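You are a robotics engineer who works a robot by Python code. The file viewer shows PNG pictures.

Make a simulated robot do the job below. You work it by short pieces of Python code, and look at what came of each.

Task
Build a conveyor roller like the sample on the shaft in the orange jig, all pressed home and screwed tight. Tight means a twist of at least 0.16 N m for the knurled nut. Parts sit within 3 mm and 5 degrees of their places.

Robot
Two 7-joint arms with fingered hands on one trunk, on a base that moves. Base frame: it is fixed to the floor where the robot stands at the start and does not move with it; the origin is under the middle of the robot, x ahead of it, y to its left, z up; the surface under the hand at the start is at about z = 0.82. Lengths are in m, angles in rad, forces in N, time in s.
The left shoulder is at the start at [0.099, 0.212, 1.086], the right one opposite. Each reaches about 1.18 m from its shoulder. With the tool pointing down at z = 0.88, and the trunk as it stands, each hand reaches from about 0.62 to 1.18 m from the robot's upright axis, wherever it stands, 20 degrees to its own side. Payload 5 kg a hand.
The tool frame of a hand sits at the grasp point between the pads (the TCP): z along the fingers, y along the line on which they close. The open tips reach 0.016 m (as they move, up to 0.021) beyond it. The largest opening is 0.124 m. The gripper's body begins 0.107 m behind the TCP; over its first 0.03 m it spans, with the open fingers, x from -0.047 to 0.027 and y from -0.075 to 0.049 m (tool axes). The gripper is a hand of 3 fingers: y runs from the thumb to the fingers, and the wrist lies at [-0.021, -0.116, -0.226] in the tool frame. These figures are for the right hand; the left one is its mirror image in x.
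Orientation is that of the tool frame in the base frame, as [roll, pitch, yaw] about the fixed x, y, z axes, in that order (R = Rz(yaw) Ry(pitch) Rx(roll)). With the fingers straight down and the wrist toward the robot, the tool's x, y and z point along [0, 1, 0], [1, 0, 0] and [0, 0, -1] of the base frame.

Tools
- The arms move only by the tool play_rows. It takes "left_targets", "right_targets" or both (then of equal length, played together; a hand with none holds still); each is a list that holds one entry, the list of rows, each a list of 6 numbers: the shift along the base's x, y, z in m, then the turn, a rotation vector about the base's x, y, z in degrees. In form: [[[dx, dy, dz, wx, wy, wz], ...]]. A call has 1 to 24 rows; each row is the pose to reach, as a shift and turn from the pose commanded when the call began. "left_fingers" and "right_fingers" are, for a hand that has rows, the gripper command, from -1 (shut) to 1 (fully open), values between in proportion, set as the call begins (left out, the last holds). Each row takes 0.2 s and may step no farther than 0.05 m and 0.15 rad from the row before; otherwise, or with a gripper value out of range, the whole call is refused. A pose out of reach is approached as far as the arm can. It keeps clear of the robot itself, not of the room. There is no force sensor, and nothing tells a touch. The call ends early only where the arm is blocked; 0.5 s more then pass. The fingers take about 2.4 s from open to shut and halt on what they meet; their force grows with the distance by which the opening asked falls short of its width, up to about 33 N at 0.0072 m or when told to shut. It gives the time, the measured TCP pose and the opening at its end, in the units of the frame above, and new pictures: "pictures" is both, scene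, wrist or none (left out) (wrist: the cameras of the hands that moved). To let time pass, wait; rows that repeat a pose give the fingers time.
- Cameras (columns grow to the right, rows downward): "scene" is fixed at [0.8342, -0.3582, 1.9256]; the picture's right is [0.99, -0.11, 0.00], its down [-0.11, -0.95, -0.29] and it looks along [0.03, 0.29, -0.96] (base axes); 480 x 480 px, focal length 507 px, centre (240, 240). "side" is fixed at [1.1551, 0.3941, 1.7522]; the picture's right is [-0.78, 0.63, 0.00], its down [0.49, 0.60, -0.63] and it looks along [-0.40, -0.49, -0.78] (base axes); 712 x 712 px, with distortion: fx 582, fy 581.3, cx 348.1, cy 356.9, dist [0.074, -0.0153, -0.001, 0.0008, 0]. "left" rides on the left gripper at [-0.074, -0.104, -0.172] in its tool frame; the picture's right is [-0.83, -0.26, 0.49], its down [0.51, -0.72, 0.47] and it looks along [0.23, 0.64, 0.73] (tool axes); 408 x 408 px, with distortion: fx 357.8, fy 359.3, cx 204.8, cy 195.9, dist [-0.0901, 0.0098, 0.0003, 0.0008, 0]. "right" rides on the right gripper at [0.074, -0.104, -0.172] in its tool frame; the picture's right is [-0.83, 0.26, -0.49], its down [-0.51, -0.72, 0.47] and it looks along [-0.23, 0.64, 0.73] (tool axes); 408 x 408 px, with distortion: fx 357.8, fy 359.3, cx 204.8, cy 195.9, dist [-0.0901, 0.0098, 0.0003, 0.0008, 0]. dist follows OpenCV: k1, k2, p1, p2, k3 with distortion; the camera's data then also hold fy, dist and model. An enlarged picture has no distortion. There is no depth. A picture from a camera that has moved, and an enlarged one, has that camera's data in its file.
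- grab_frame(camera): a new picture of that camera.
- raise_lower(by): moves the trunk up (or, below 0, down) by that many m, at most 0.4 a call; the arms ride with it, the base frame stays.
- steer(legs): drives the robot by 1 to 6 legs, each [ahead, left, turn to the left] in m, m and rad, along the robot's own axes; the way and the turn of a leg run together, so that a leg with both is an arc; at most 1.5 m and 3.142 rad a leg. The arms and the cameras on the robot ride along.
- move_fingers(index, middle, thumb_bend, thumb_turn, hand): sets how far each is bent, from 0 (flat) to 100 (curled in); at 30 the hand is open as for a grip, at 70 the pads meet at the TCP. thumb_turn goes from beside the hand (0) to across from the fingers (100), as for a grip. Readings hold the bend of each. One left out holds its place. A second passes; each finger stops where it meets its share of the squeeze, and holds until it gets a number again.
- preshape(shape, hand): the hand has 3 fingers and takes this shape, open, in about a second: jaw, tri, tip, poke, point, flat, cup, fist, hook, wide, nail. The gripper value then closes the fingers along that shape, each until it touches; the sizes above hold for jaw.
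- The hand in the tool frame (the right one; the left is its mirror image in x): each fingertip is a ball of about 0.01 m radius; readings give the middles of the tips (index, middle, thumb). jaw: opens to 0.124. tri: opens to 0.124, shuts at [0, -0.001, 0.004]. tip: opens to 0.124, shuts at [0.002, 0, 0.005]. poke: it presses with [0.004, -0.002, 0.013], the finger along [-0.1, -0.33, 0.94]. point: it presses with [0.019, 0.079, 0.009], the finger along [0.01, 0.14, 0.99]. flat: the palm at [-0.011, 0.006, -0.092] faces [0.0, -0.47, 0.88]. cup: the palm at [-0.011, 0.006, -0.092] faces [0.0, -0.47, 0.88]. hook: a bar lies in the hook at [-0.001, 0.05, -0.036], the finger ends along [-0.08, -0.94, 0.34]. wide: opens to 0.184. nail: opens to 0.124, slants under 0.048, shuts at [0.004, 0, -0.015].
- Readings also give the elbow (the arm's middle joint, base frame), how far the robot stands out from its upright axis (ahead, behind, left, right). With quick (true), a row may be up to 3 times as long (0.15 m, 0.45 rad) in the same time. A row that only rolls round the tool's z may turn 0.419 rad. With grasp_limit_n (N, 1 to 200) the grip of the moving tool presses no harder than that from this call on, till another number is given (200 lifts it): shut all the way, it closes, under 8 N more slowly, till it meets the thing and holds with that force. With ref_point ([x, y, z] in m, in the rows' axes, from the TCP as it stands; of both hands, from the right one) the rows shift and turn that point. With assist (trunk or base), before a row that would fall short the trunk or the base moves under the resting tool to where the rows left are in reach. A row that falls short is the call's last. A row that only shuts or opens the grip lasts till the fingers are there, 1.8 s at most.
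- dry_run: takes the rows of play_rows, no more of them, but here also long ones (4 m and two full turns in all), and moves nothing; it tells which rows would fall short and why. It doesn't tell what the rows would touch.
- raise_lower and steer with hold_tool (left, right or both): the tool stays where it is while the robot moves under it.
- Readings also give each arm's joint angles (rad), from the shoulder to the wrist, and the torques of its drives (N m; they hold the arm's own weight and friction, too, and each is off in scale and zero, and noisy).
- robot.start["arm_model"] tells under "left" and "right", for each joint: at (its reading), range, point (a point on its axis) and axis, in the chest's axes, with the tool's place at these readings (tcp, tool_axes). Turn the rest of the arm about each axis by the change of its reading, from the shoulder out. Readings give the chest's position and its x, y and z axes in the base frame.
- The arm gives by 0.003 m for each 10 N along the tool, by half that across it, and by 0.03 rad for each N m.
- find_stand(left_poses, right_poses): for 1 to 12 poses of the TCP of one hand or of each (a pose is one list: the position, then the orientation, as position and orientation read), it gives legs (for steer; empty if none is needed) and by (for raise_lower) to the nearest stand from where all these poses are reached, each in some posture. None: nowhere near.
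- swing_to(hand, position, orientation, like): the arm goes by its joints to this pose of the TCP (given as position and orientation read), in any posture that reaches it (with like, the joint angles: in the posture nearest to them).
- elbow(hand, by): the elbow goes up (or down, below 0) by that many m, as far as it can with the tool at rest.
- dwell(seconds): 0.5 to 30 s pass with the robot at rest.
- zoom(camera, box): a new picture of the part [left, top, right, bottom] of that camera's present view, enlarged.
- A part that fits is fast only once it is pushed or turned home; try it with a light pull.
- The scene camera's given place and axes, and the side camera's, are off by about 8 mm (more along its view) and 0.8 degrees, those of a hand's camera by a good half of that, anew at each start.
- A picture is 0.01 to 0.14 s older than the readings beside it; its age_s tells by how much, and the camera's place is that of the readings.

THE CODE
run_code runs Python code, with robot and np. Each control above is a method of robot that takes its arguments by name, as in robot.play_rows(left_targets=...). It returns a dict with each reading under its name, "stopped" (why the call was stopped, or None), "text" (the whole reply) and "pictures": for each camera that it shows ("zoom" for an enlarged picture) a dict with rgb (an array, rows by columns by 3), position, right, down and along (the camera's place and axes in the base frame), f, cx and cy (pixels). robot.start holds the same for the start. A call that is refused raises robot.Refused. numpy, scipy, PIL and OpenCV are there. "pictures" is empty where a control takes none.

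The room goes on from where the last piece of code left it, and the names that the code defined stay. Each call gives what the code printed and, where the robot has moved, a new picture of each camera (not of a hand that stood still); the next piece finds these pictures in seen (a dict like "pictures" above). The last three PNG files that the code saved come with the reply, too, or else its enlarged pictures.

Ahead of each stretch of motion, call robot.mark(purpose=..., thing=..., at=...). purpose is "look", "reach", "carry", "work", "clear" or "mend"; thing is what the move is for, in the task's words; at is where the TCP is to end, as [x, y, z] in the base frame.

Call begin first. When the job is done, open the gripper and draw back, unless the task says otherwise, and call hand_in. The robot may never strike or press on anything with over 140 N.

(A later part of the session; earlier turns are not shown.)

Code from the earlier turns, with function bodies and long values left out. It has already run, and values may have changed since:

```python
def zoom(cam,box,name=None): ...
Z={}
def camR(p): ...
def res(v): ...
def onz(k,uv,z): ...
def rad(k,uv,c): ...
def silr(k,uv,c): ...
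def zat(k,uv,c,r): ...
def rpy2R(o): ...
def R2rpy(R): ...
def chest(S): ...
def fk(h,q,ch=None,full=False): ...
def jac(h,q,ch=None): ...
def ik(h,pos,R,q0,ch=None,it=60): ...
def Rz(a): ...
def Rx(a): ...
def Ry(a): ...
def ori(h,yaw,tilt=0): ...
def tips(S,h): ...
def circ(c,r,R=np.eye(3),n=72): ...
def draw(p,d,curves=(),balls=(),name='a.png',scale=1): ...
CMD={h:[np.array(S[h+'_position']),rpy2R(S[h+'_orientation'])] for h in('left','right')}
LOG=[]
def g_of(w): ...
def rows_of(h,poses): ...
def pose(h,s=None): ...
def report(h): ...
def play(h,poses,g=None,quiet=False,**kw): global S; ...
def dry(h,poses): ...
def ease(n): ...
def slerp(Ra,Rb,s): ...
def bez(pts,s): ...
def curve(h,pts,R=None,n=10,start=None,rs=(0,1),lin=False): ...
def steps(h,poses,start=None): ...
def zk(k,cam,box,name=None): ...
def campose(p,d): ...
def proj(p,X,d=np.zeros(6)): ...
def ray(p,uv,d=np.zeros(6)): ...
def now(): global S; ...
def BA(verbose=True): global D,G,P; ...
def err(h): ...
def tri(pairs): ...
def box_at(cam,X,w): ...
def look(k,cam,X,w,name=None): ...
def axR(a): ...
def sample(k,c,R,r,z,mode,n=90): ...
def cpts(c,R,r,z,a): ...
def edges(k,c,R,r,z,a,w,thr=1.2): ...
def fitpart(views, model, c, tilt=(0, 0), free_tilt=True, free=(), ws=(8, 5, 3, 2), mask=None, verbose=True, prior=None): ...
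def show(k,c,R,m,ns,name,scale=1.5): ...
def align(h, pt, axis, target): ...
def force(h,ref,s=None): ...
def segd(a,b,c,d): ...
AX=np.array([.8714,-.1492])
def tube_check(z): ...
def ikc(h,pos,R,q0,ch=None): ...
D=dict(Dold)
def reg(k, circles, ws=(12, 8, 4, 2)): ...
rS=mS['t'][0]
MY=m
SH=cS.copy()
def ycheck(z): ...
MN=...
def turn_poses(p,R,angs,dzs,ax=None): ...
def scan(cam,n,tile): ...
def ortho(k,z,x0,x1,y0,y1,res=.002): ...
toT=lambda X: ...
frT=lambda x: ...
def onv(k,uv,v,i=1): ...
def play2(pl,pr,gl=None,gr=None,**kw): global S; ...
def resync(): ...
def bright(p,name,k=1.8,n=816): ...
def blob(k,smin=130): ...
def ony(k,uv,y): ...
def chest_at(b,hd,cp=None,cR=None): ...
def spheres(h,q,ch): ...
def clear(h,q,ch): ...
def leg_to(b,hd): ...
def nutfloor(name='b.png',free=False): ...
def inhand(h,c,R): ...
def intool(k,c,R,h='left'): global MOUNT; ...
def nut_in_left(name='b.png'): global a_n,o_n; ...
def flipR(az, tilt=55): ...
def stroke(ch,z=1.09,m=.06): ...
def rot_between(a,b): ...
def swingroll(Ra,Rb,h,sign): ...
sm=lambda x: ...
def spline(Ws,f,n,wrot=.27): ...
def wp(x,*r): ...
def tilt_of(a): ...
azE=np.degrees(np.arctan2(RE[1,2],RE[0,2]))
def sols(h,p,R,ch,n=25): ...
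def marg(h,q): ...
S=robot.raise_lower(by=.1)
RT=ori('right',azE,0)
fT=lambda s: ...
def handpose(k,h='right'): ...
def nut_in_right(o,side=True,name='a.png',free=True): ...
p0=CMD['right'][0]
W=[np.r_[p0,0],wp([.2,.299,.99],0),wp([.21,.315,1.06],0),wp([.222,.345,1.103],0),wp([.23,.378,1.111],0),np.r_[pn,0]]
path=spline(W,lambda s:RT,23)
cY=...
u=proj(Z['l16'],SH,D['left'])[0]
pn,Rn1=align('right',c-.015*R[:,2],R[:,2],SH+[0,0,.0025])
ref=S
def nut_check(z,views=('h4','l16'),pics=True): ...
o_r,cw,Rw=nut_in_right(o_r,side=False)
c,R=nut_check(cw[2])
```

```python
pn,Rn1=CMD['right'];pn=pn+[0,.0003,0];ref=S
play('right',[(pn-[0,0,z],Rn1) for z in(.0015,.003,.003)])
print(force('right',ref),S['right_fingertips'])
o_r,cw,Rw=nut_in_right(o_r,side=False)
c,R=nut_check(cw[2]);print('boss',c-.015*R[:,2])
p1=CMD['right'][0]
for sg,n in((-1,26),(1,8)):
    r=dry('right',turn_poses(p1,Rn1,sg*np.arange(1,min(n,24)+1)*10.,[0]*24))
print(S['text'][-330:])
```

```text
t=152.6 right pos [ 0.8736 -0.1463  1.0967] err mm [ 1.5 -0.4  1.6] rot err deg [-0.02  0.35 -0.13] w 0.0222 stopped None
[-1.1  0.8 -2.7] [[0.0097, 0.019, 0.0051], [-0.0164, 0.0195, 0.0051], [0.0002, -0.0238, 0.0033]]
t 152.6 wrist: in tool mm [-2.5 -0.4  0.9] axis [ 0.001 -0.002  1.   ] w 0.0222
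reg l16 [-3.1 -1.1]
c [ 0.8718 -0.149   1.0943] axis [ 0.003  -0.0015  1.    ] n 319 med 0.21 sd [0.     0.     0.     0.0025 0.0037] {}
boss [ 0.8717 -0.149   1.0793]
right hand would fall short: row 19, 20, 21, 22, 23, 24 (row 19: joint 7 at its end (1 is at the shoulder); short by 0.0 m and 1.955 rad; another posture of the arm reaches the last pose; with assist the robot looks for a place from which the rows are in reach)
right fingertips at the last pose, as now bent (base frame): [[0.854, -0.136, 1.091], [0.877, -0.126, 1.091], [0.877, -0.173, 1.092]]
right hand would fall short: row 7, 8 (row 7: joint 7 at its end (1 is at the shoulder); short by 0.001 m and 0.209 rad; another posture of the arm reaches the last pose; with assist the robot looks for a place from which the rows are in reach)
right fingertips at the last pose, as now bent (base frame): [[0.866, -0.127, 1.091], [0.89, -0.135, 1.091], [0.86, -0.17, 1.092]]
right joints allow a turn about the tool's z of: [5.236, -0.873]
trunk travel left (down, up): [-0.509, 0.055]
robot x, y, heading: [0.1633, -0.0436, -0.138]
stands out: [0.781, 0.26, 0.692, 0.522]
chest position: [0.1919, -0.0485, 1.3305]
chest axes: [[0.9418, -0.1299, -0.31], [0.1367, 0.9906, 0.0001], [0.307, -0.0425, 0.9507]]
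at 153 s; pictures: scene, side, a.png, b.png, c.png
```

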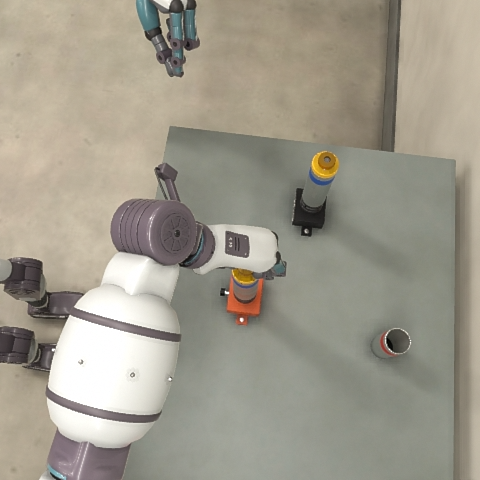

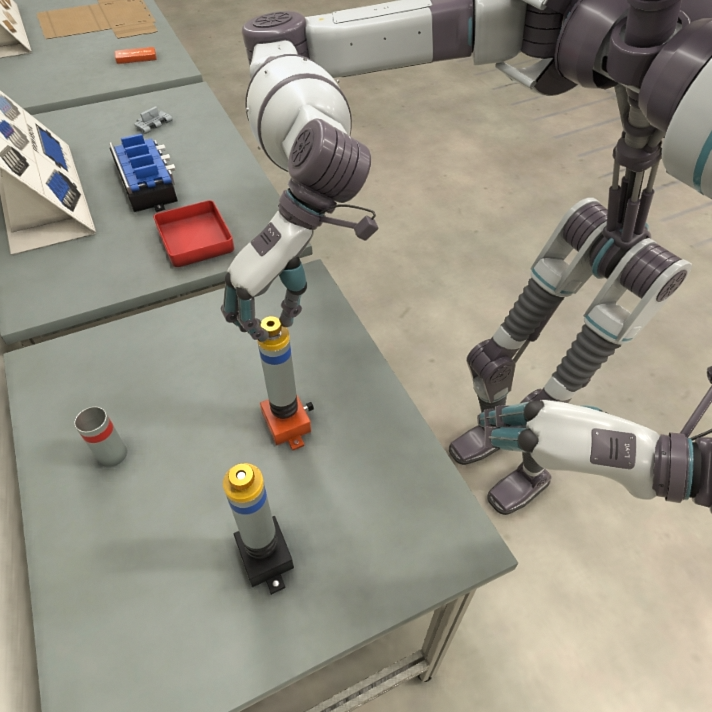

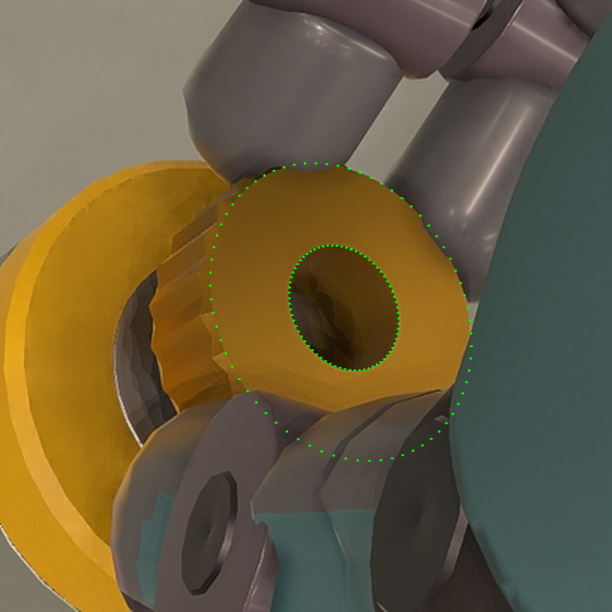

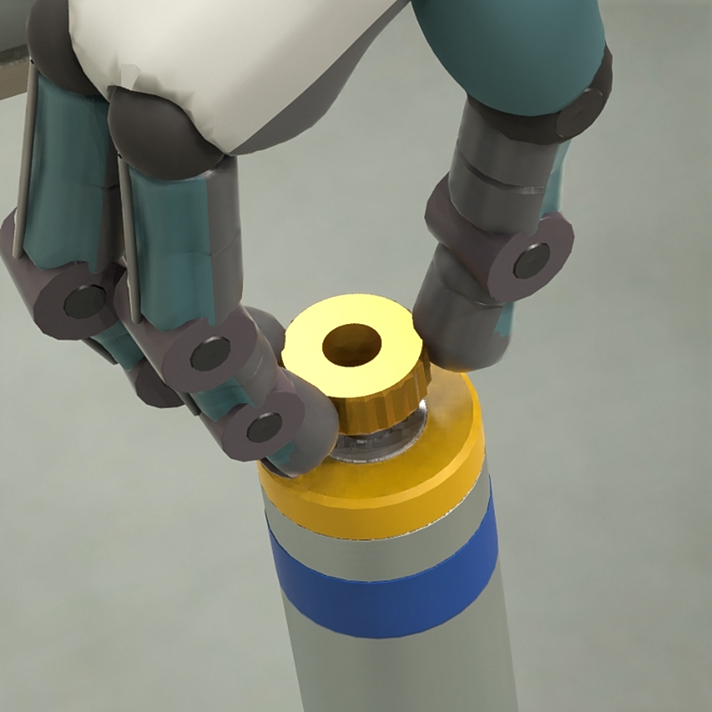

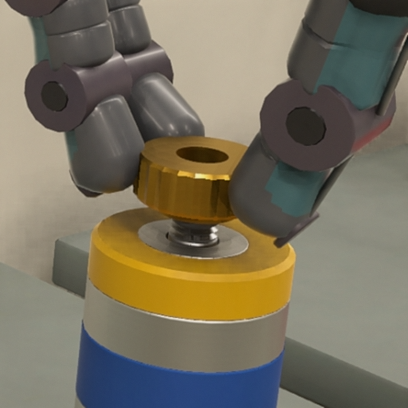

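```python
def profile(n,a=3,b=3):
    w=np.minimum(np.minimum(np.arange(1,n+1)/a,1),np.arange(n,0,-1)/b);return np.cumsum(w)/w.sum()
def turn_rows(ang,dz,n,ax=None,ss=None,shift=np.zeros(3)):
    p,Rc=CMD['right'];ax=np.r_[(SH[:2] if ax is None else ax),0];rows=[]
    for s in (profile(n) if ss is None else ss):
        q=ax+Rz(ang*s)@(p-ax)+[0,0,dz*s]+s*shift;rows.append([float(x) for x in np.r_[q-p,0,0,ang*s]])
    return rows
YAW=azE
def turn(ang,dz,n,g=None,ax=None,ss=None,shift=np.zeros(3),**kw):
    global S,YAW
    rows=turn_rows(ang,dz,n,ax,ss,shift);a={'right_targets':[rows]}
    if g is not None:a['right_fingers']=g
    try:S=robot.play_rows(**a,**kw)
    except robot.Refused as e:
        print('refused:',e);S=robot.play_rows(**a,quick=True,**kw)
    LOG.append(S);p,Rc=CMD['right'];CMD['right']=[p+rows[-1][:3],Rz(rows[-1][5])@Rc];YAW+=rows[-1][5]
    if S['stopped']:print('STOPPED',S['text'])
    report('right');print('yaw',round(YAW),np.round(S['right_joint angles'],2),S['right_elbow'])
print(robot.dry_run(right_targets=[turn_rows(-280,-.0016,24)])['text'])
r=robot.dry_run(right_targets=[turn_rows(-280,-.0016,24)])
if 'every row' in r['text']:
    robot.mark(purpose='work',thing='knurled nut',at=(SH+[0,0,.004]).tolist())
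    ref=S;turn(-280,-.0016,24,grasp_limit_n=10)
    print(S['right_fingertips'])
    o_r,cw,Rw=nut_in_right(o_r,side=False)
    c,R=nut_check(1.0927);print('boss',c-.015*R[:,2])
```

```text
every row is in reach
right fingertips at the last pose, as now bent (base frame): [[0.866, -0.127, 1.089], [0.89, -0.135, 1.089], [0.86, -0.17, 1.09]]
t=157.8 right pos [ 0.8695 -0.1469  1.0949] err mm [1.  1.1 1.4] rot err deg [-0.25  0.14 -0.2 ] w 0.0207 stopped None
yaw -289 [ 2.3   0.56 -2.17  1.67 -0.77  0.62  2.4 ] [0.5421, -0.5411, 1.4739]
[[0.0083, 0.0177, 0.0052], [-0.0148, 0.0178, 0.0053], [0.0018, -0.0242, 0.0038]]
t 157.8 wrist: in tool mm [-2.3 -0.6  0.8] axis [-0.001  0.001  1.   ] w 0.0207
reg l16 [-4.4 -0.9]
c [ 0.8713 -0.1473  1.0938] axis [-0.0461 -0.0314  0.9984] n 153 med 0.39 sd [0.     0.0001 0.0001 0.0056 0.0076] {}
boss [ 0.872  -0.1468  1.0789]
at 158 s; pictures: scene, right, side, a.png, b.png, c.png
```

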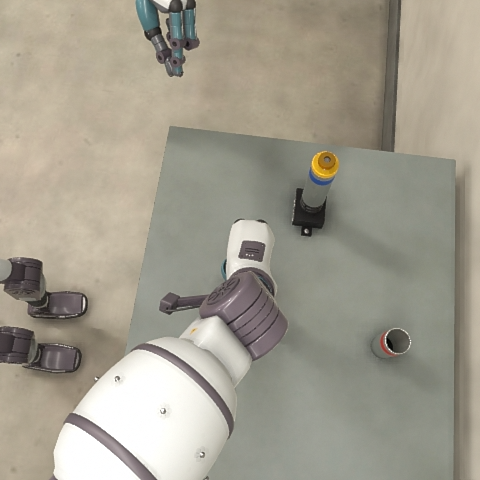

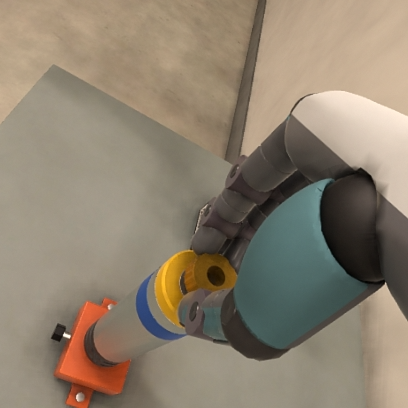

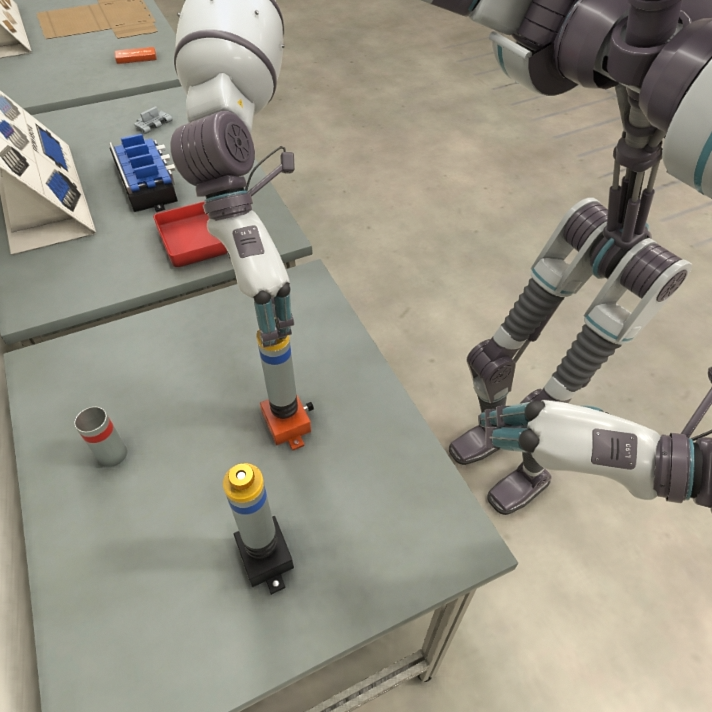

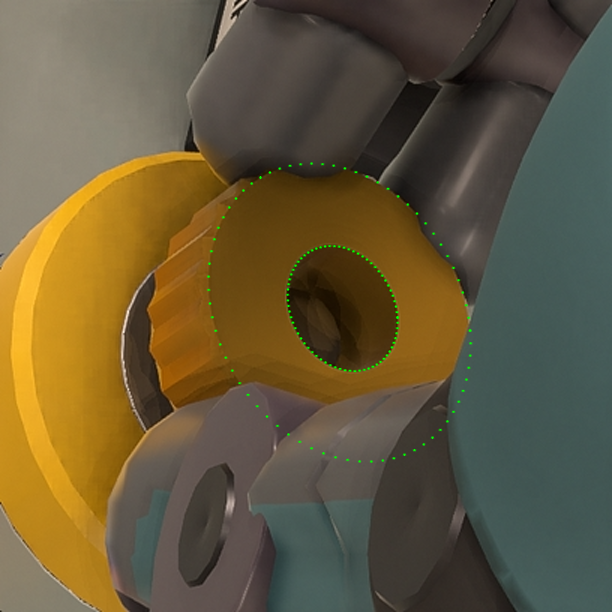

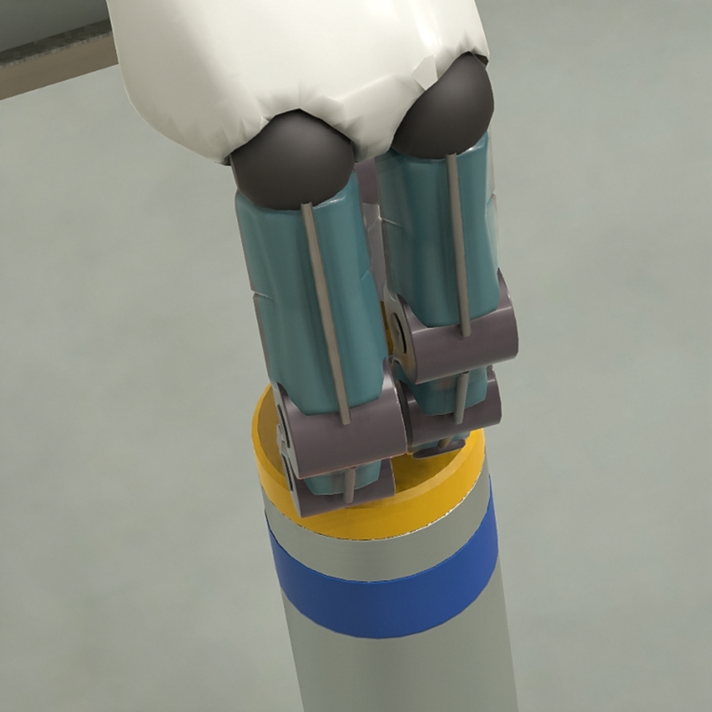

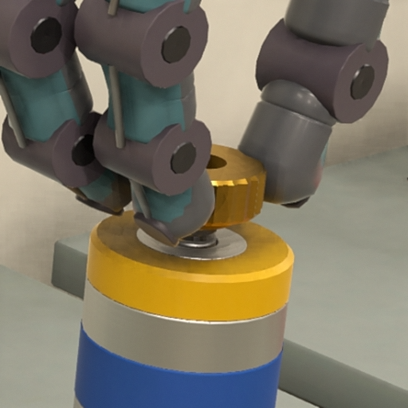

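```python
robot.mark(purpose='work',thing='knurled nut',at=[0.8715,-0.149,1.093])
ss=np.r_[0,profile(17)]
turn(315,-0.0005,18,g=g_of(.042),ss=ss)
print(S['right_gripper_width'],S['right_fingertips'])
c,R=nut_check(1.0927);print(c,R[:,2])
o_r,cw,Rw=nut_in_right(np.array([-.0023,-.0006,.0008]),side=False);print(cw)
```

```text
t=162.8 right pos [ 0.8715 -0.1446  1.0942] err mm [1.3 1.6 1.2] rot err deg [-0.19 -0.03  0.28] w 0.0415 stopped None
yaw 26 [ 2.27  0.61 -2.08  1.91 -1.89  0.71 -2.24] [0.5306, -0.5576, 1.4591]
0.0415 [[0.0094, 0.0313, 0.0048], [-0.0166, 0.0318, 0.0051], [0.0002, -0.0322, 0.0041]]
reg l16 [-4.1 -2.3]
c [ 0.8715 -0.1495  1.0926] axis [-0.0247  0.0142  0.9996] n 203 med 0.28 sd [0.     0.0001 0.0001 0.006  0.0072] {}
[ 0.8715 -0.1495  1.0926] [-0.0247  0.0142  0.9996]
t 162.8 wrist: in tool mm [-2.8 -0.6 -0.3] axis [ 0.006 -0.007  1.   ] w 0.0415
[ 0.8711 -0.1505  1.0949]
at 163 s; pictures: scene, right, side, b.png, c.png, a.png
```

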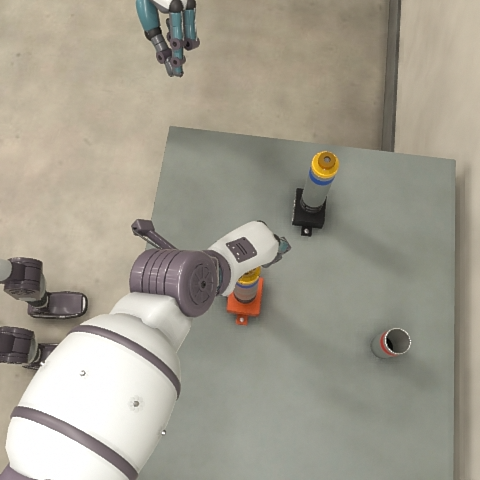

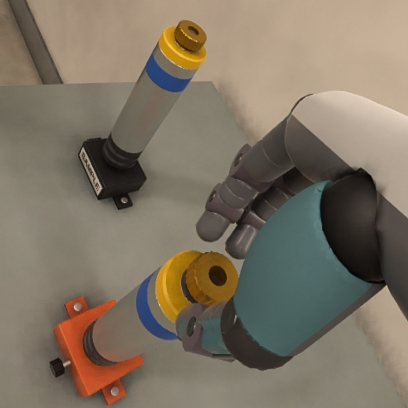

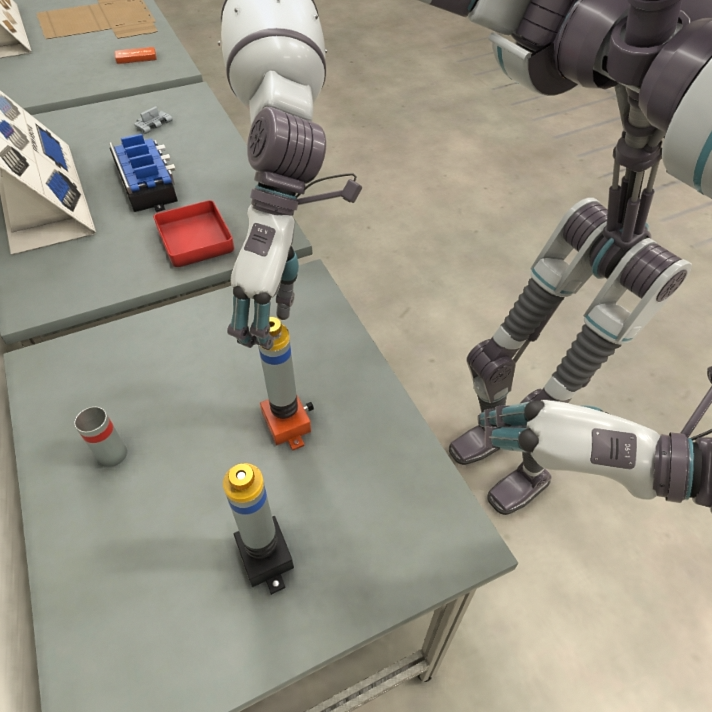

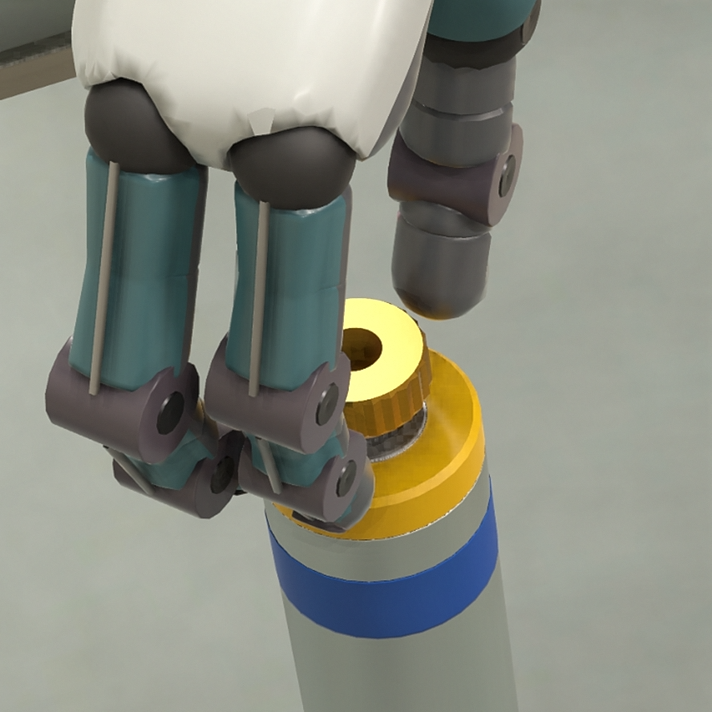

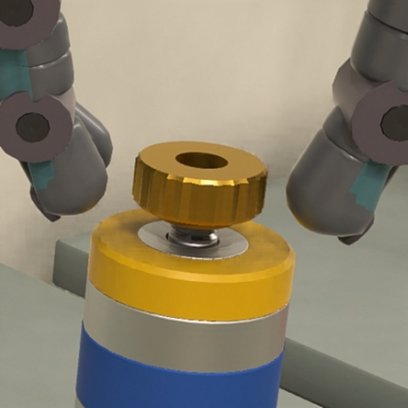

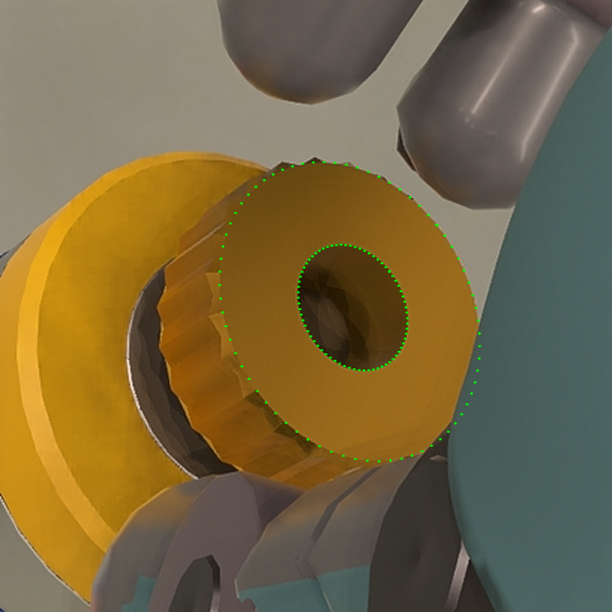

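```python
robot.mark(purpose='work',thing='knurled nut',at=[0.8715,-0.149,1.0912])
turn(-325,-0.0018,22,g=-1,ss=np.r_[0,profile(21)],grasp_limit_n=10)
print(S['right_gripper_width'],S['right_fingertips'],S['right_joint torques'])
o_r,cw,Rw=nut_in_right(o_r,side=False);print(cw)
```

```text
t=168.5 right pos [ 0.8679 -0.1475  1.0911] err mm [-0.8  0.  -0.1] rot err deg [-0.02  0.07 -0.23] w 0.0235 stopped None
yaw -299 [ 2.44  0.5  -2.36  1.74 -0.69  0.42  2.52] [0.5334, -0.5139, 1.5243]
0.0235 [[0.009, 0.0181, 0.0055], [-0.0148, 0.0189, 0.0042], [-0.0005, -0.0239, 0.0035]] [39.19, -3.0, 14.61, -6.21, 0.53, -1.09, 0.1]
t 168.5 wrist: in tool mm [-3.4 -0.1 -0.6] axis [ 0.002 -0.001  1.   ] w 0.0235
[ 0.8712 -0.1491  1.092 ]
at 169 s; pictures: scene, right, side, a.png
```

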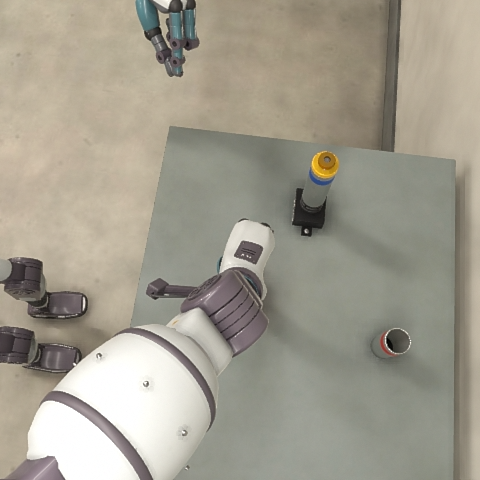

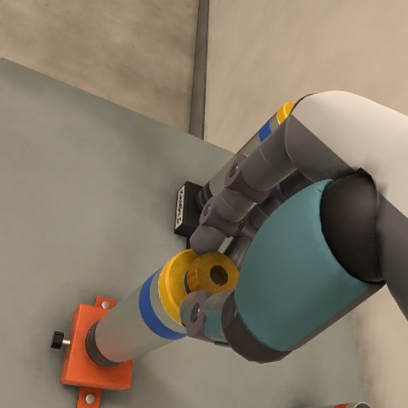

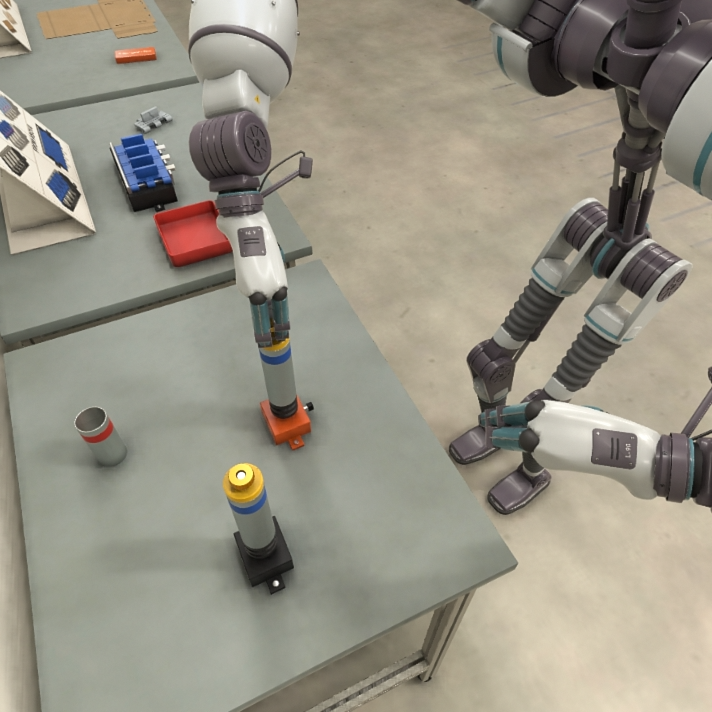

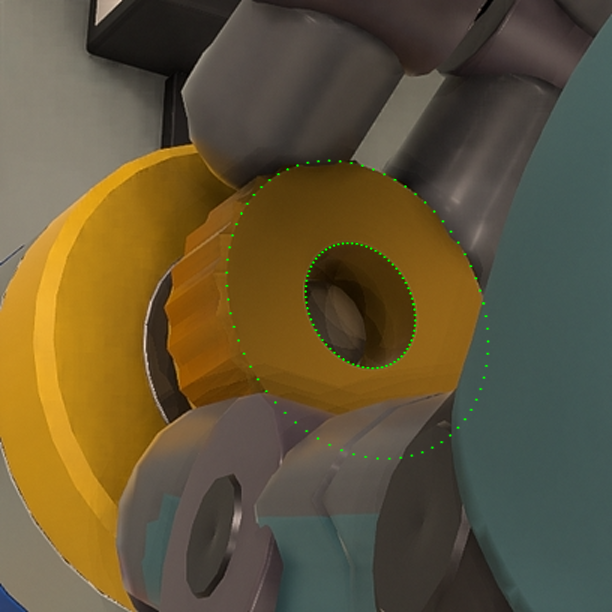

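```python
robot.mark(purpose='work',thing='knurled nut',at=[0.8715,-0.149,1.091])
turn(325,0.0,18,g=g_of(.042),ss=np.r_[0,profile(17)])
c,R=nut_check(1.0908);print(c,R[:,2])
o_r,cw,Rw=nut_in_right(o_r,side=False);print(cw)
```

```text
t=173.6 right pos [ 0.8715 -0.147   1.0909] err mm [ 1.3 -0.8 -0.3] rot err deg [-0.52 -0.01  0.05] w 0.0402 stopped None
yaw 26 [ 2.32  0.59 -2.13  1.91 -1.89  0.68 -2.22] [0.53, -0.5547, 1.4758]
reg l16 [-4.7 -2.1]
c [ 0.8724 -0.1478  1.093 ] axis [-0.0244  0.0082  0.9997] n 190 med 0.3 sd [0.     0.0001 0.0001 0.0048 0.0063] {}
[ 0.8724 -0.1478  1.093 ] [-0.0244  0.0082  0.9997]
t 173.6 wrist: in tool mm [-1.9  0.4 -1.5] axis [ 0.004 -0.     1.   ] w 0.0402
[ 0.8712 -0.1507  1.0927]
at 174 s; pictures: scene, right, side, b.png, c.png, a.png
```

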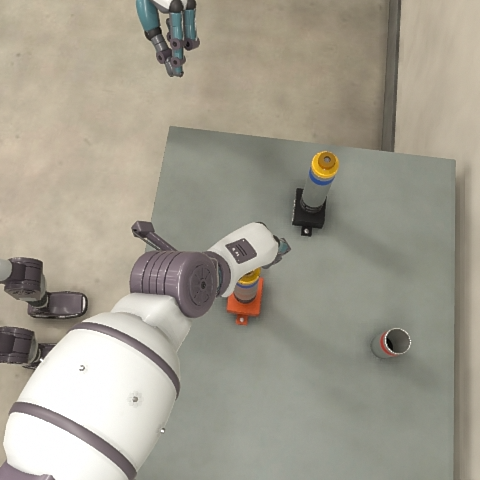

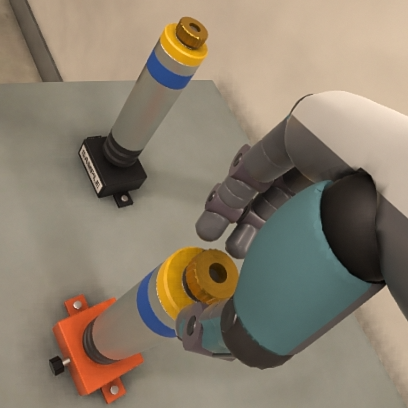

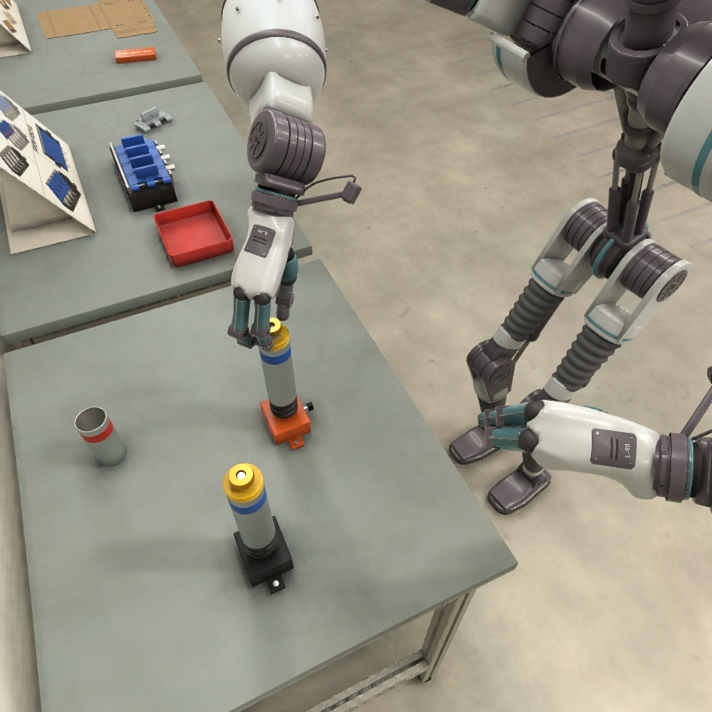

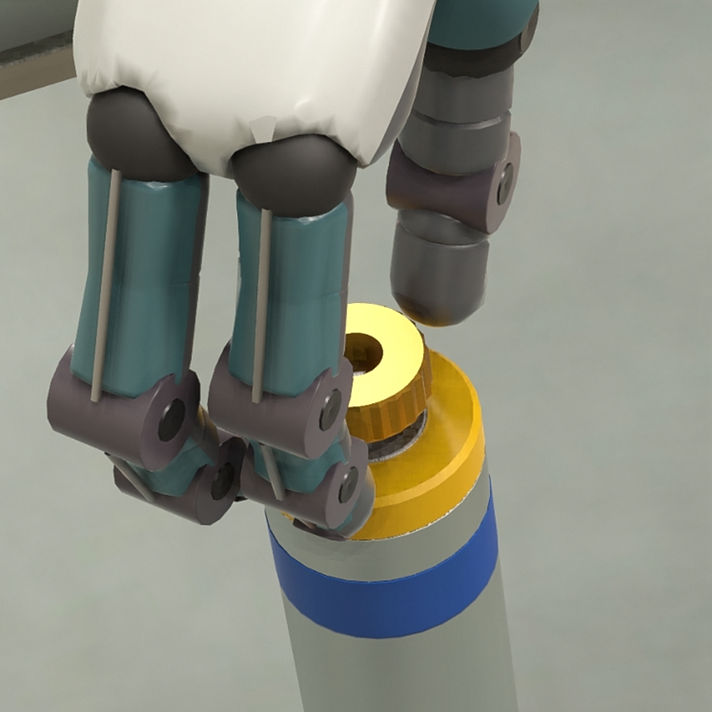

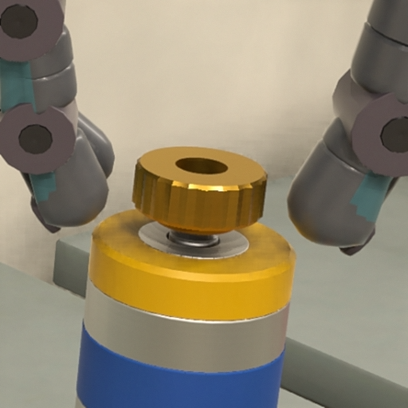

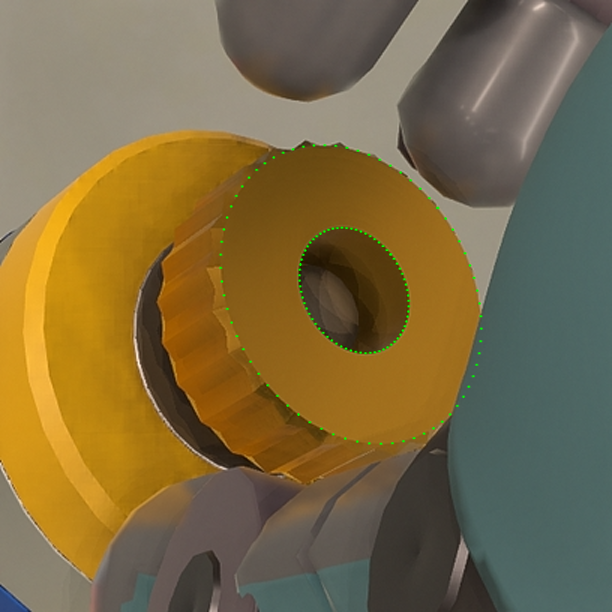

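```python
from PIL import Image
def nut_z(name='c.png'):
    pic=look('l16','left',np.r_[AX,1.082],68,name)
    return pic
robot.mark(purpose='work',thing='knurled nut',at=[0.8715,-0.149,1.0897])
turn(-325,-0.0015,22,g=-1,ss=np.r_[0,profile(21)],grasp_limit_n=10)
print(S['right_gripper_width'],S['right_fingertips'],S['right_joint torques']);T3=S
o_r,cw,Rw=nut_in_right(o_r,side=False);print(cw)
robot.mark(purpose='work',thing='knurled nut',at=[0.8715,-0.149,1.0905])
turn(325,0.0008,18,g=g_of(.042),ss=np.r_[0,profile(17)]);print(S['right_joint torques'])
c,R=nut_check(1.0895);print(c,R[:,2])
```

```text
t=179.1 right pos [ 0.8697 -0.1468  1.0901] err mm [1.  0.7 0.4] rot err deg [-0.07  0.22  0.  ] w 0.0194 stopped None
yaw -299 [ 2.44  0.49 -2.37  1.74 -0.67  0.42  2.51] [0.5346, -0.5148, 1.5251]
0.0194 [[0.0088, 0.0185, 0.0062], [-0.0161, 0.0188, 0.0051], [-0.0007, -0.0241, 0.0045]] [41.07, -2.05, 14.19, -8.51, 0.29, -1.47, -0.03]
t 179.1 wrist: in tool mm [-2.9 -0.2 -0.5] axis [ 0.    -0.005  1.   ] w 0.0194
[ 0.8715 -0.1502  1.0902]
t=184.3 right pos [ 0.8702 -0.1454  1.0926] err mm [0.  0.8 2.1] rot err deg [-0.19  0.22  0.39] w 0.0433 stopped None
yaw 26 [ 2.29  0.6  -2.11  1.9  -1.88  0.68 -2.24] [0.5294, -0.5569, 1.471]
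[38.64, -1.72, 17.31, -4.29, -0.33, -1.06, -0.03]
reg l16 [-4.6 -4. ]
c [ 0.8718 -0.149   1.0898] axis [ 0.0048 -0.0042  1.    ] n 301 med 0.22 sd [0.     0.0001 0.     0.0026 0.003 ] {}
[ 0.8718 -0.149   1.0898] [ 0.0048 -0.0042  1.    ]
at 184 s; pictures: scene, right, side, a.png, b.png, c.png
```

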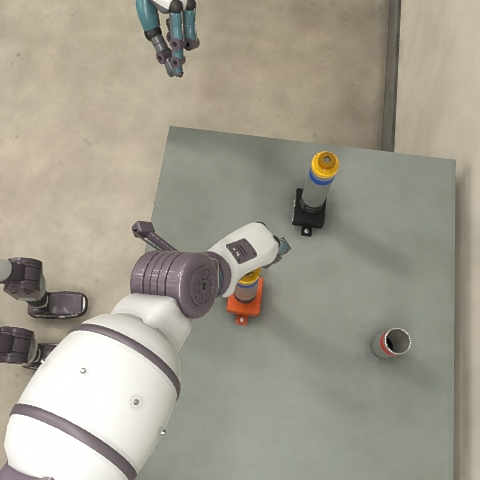

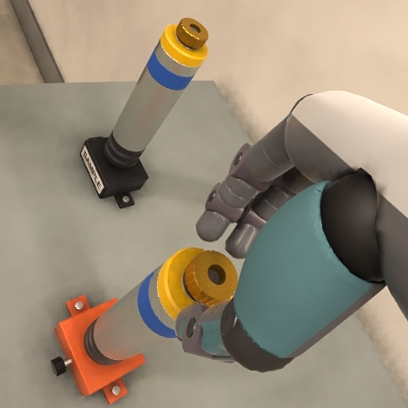

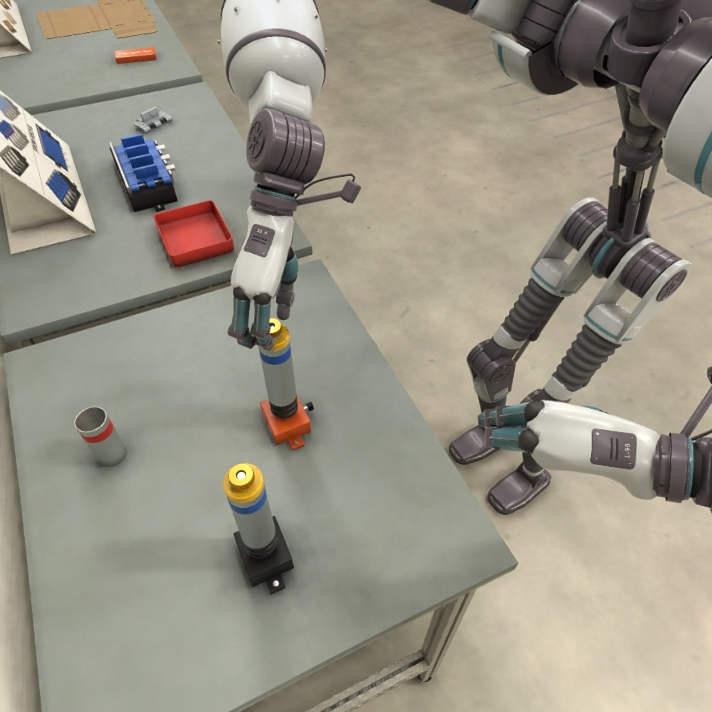

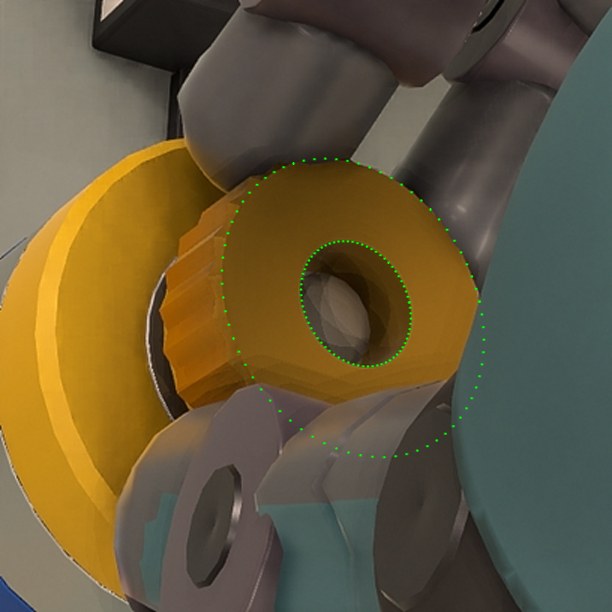

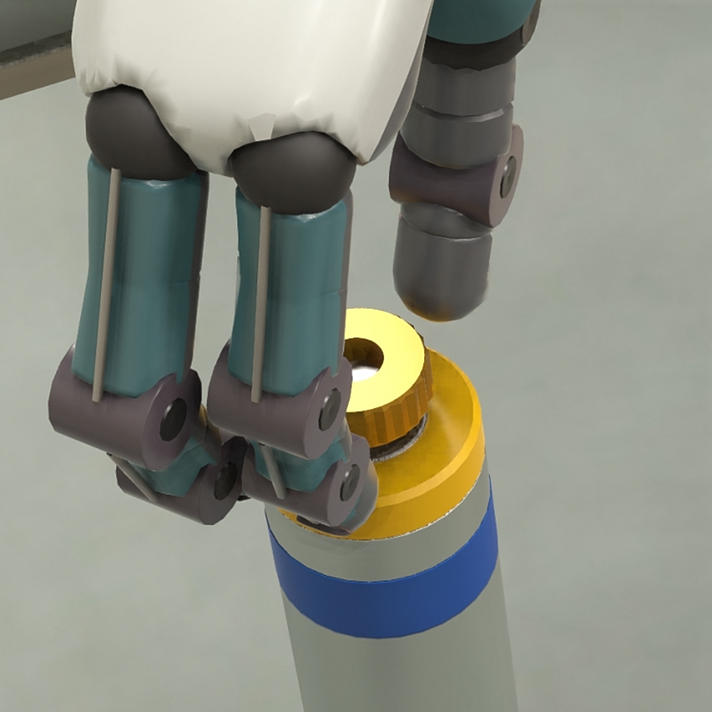

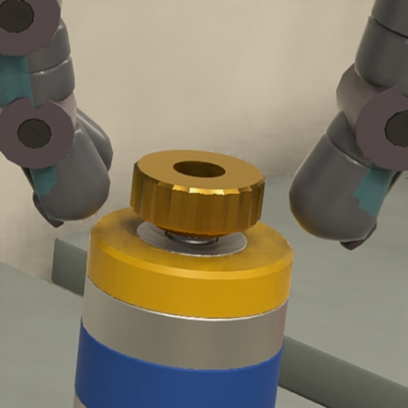

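```python
robot.mark(purpose='work',thing='knurled nut',at=[0.8715,-0.149,1.089])
turn(-325,-0.0015,22,g=-1,ss=np.r_[0,profile(21)],grasp_limit_n=10)
print(S['right_gripper_width'],S['right_fingertips'],S['right_joint torques']);T4=S
o_r,cw,Rw=nut_in_right(o_r,side=False);print(cw)
robot.mark(purpose='work',thing='knurled nut',at=[0.8715,-0.149,1.0895])
turn(325,0.0005,18,g=g_of(.042),ss=np.r_[0,profile(17)]);print(S['right_joint torques'])
c,R=nut_check(1.0883);print(c,R[:,2])
```

```text
t=190.1 right pos [ 0.868  -0.1479  1.089 ] err mm [-0.7 -0.4  0. ] rot err deg [-0.12  0.12  0.06] w 0.0225 stopped None
yaw -299 [ 2.45  0.48 -2.4   1.74 -0.62  0.41  2.46] [0.5332, -0.5107, 1.5313]
0.0225 [[0.0091, 0.0189, 0.0045], [-0.0151, 0.0192, 0.0049], [0.0004, -0.0245, 0.0041]] [39.84, -2.4, 14.1, -6.57, 0.71, -0.72, 0.14]
t 190.1 wrist: in tool mm [-2.7  0.5  0.7] axis [-0.003 -0.01   1.   ] w 0.0225
[ 0.8719 -0.1489  1.0898]
t=195.2 right pos [ 0.8705 -0.1461  1.0894] err mm [ 0.3  0.1 -0.1] rot err deg [-0.52 -0.14  0.39] w 0.0406 stopped None
yaw 26 [ 2.3   0.59 -2.13  1.9  -1.9   0.67 -2.22] [0.5295, -0.5528, 1.479]
[38.61, -2.35, 17.36, -3.97, -0.4, -0.96, 0.21]
reg l16 [-2.8 -1.1]
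c [ 0.8718 -0.1489  1.0882] axis [ 0.0025 -0.0038  1.    ] n 300 med 0.22 sd [0.     0.0001 0.     0.0026 0.0031] {}
[ 0.8718 -0.1489  1.0882] [ 0.0025 -0.0038  1.    ]
at 195 s; pictures: scene, right, side, a.png, b.png, c.png
```

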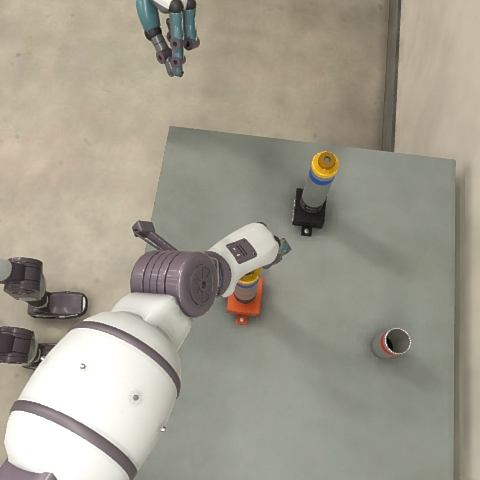

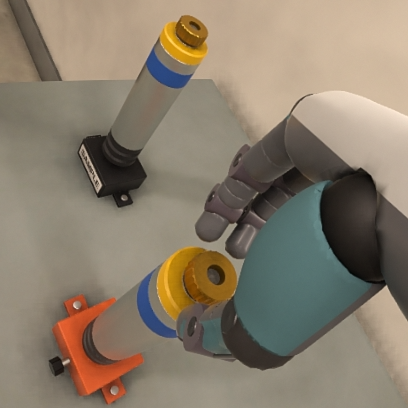

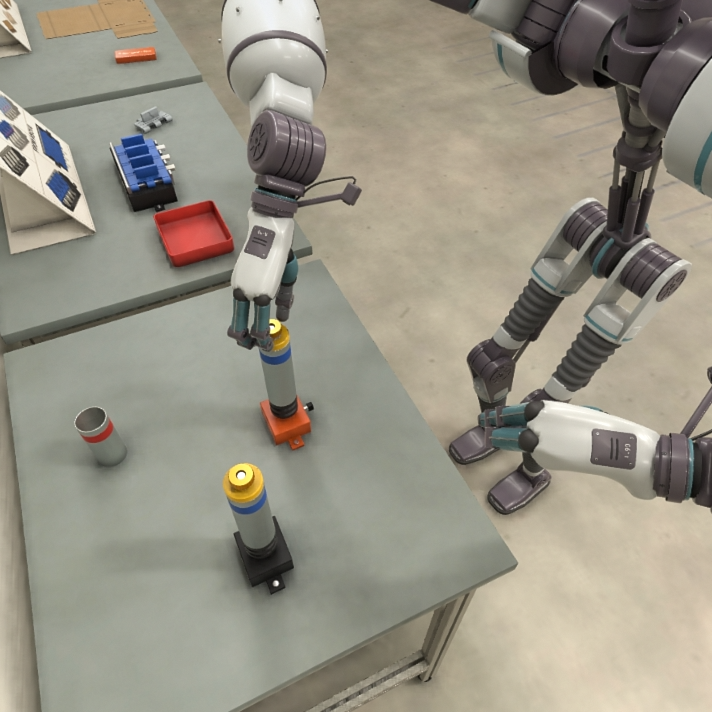

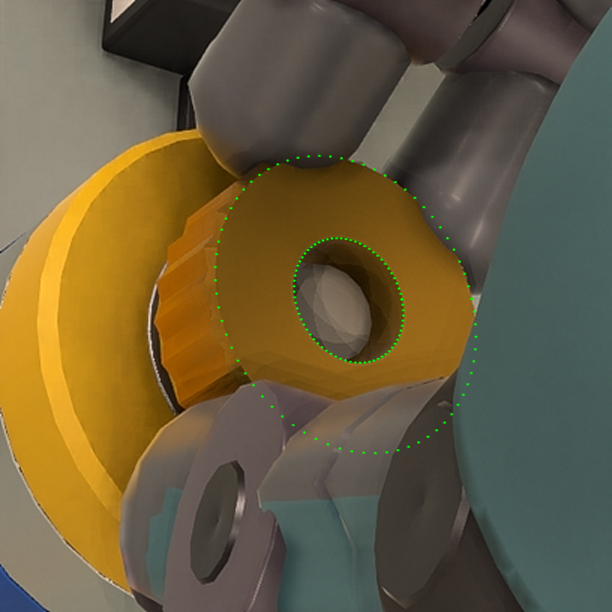

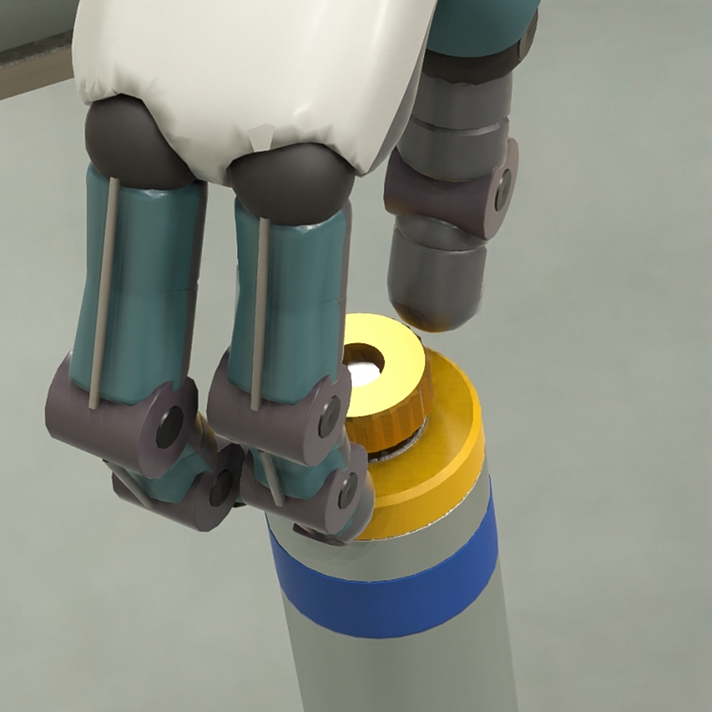

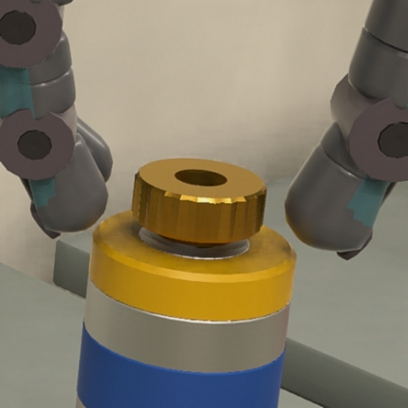

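```python
robot.mark(purpose='work',thing='knurled nut',at=[0.8715,-0.149,1.0887])
turn(-290,-0.0008,23,g=-1,ss=np.r_[0,profile(22,3,6)],grasp_limit_n=16)
print(S['right_gripper_width'],S['right_fingertips'],S['right_bend'],S['right_joint torques']);T5=S
o_r,cw,Rw=nut_in_right(o_r,side=False);print(cw)
P5=zk('h3','right',[160,225,260,325],'b.png')
_=look('l16','left',np.r_[AX,1.082],68,'c.png')
```

```text
t=200.8 right pos [ 0.8586 -0.1518  1.0899] err mm [-9.7 -2.3  1.2] rot err deg [-0.09  0.79  0.48] w 0.0136 stopped None
yaw -264 [ 2.19  0.52 -2.06  1.51 -0.61  0.96  1.89] [0.5643, -0.5277, 1.4335]
0.0136 [[0.0091, 0.0004, -0.0004], [-0.0154, 0.0217, 0.0072], [0.0029, -0.0159, 0.003]] [73.0, 61.0, 65.0, 100.0] [48.27, -3.0, 23.04, -14.12, -0.25, -7.07, -0.91]
t 200.8 wrist: in tool mm [-10.2  12.2  18.2] axis [0.158 0.006 0.987] w 0.0136
[ 0.8664 -0.1386  1.0727]
at 201 s; pictures: scene, right, left, side, a.png, b.png, c.png
```

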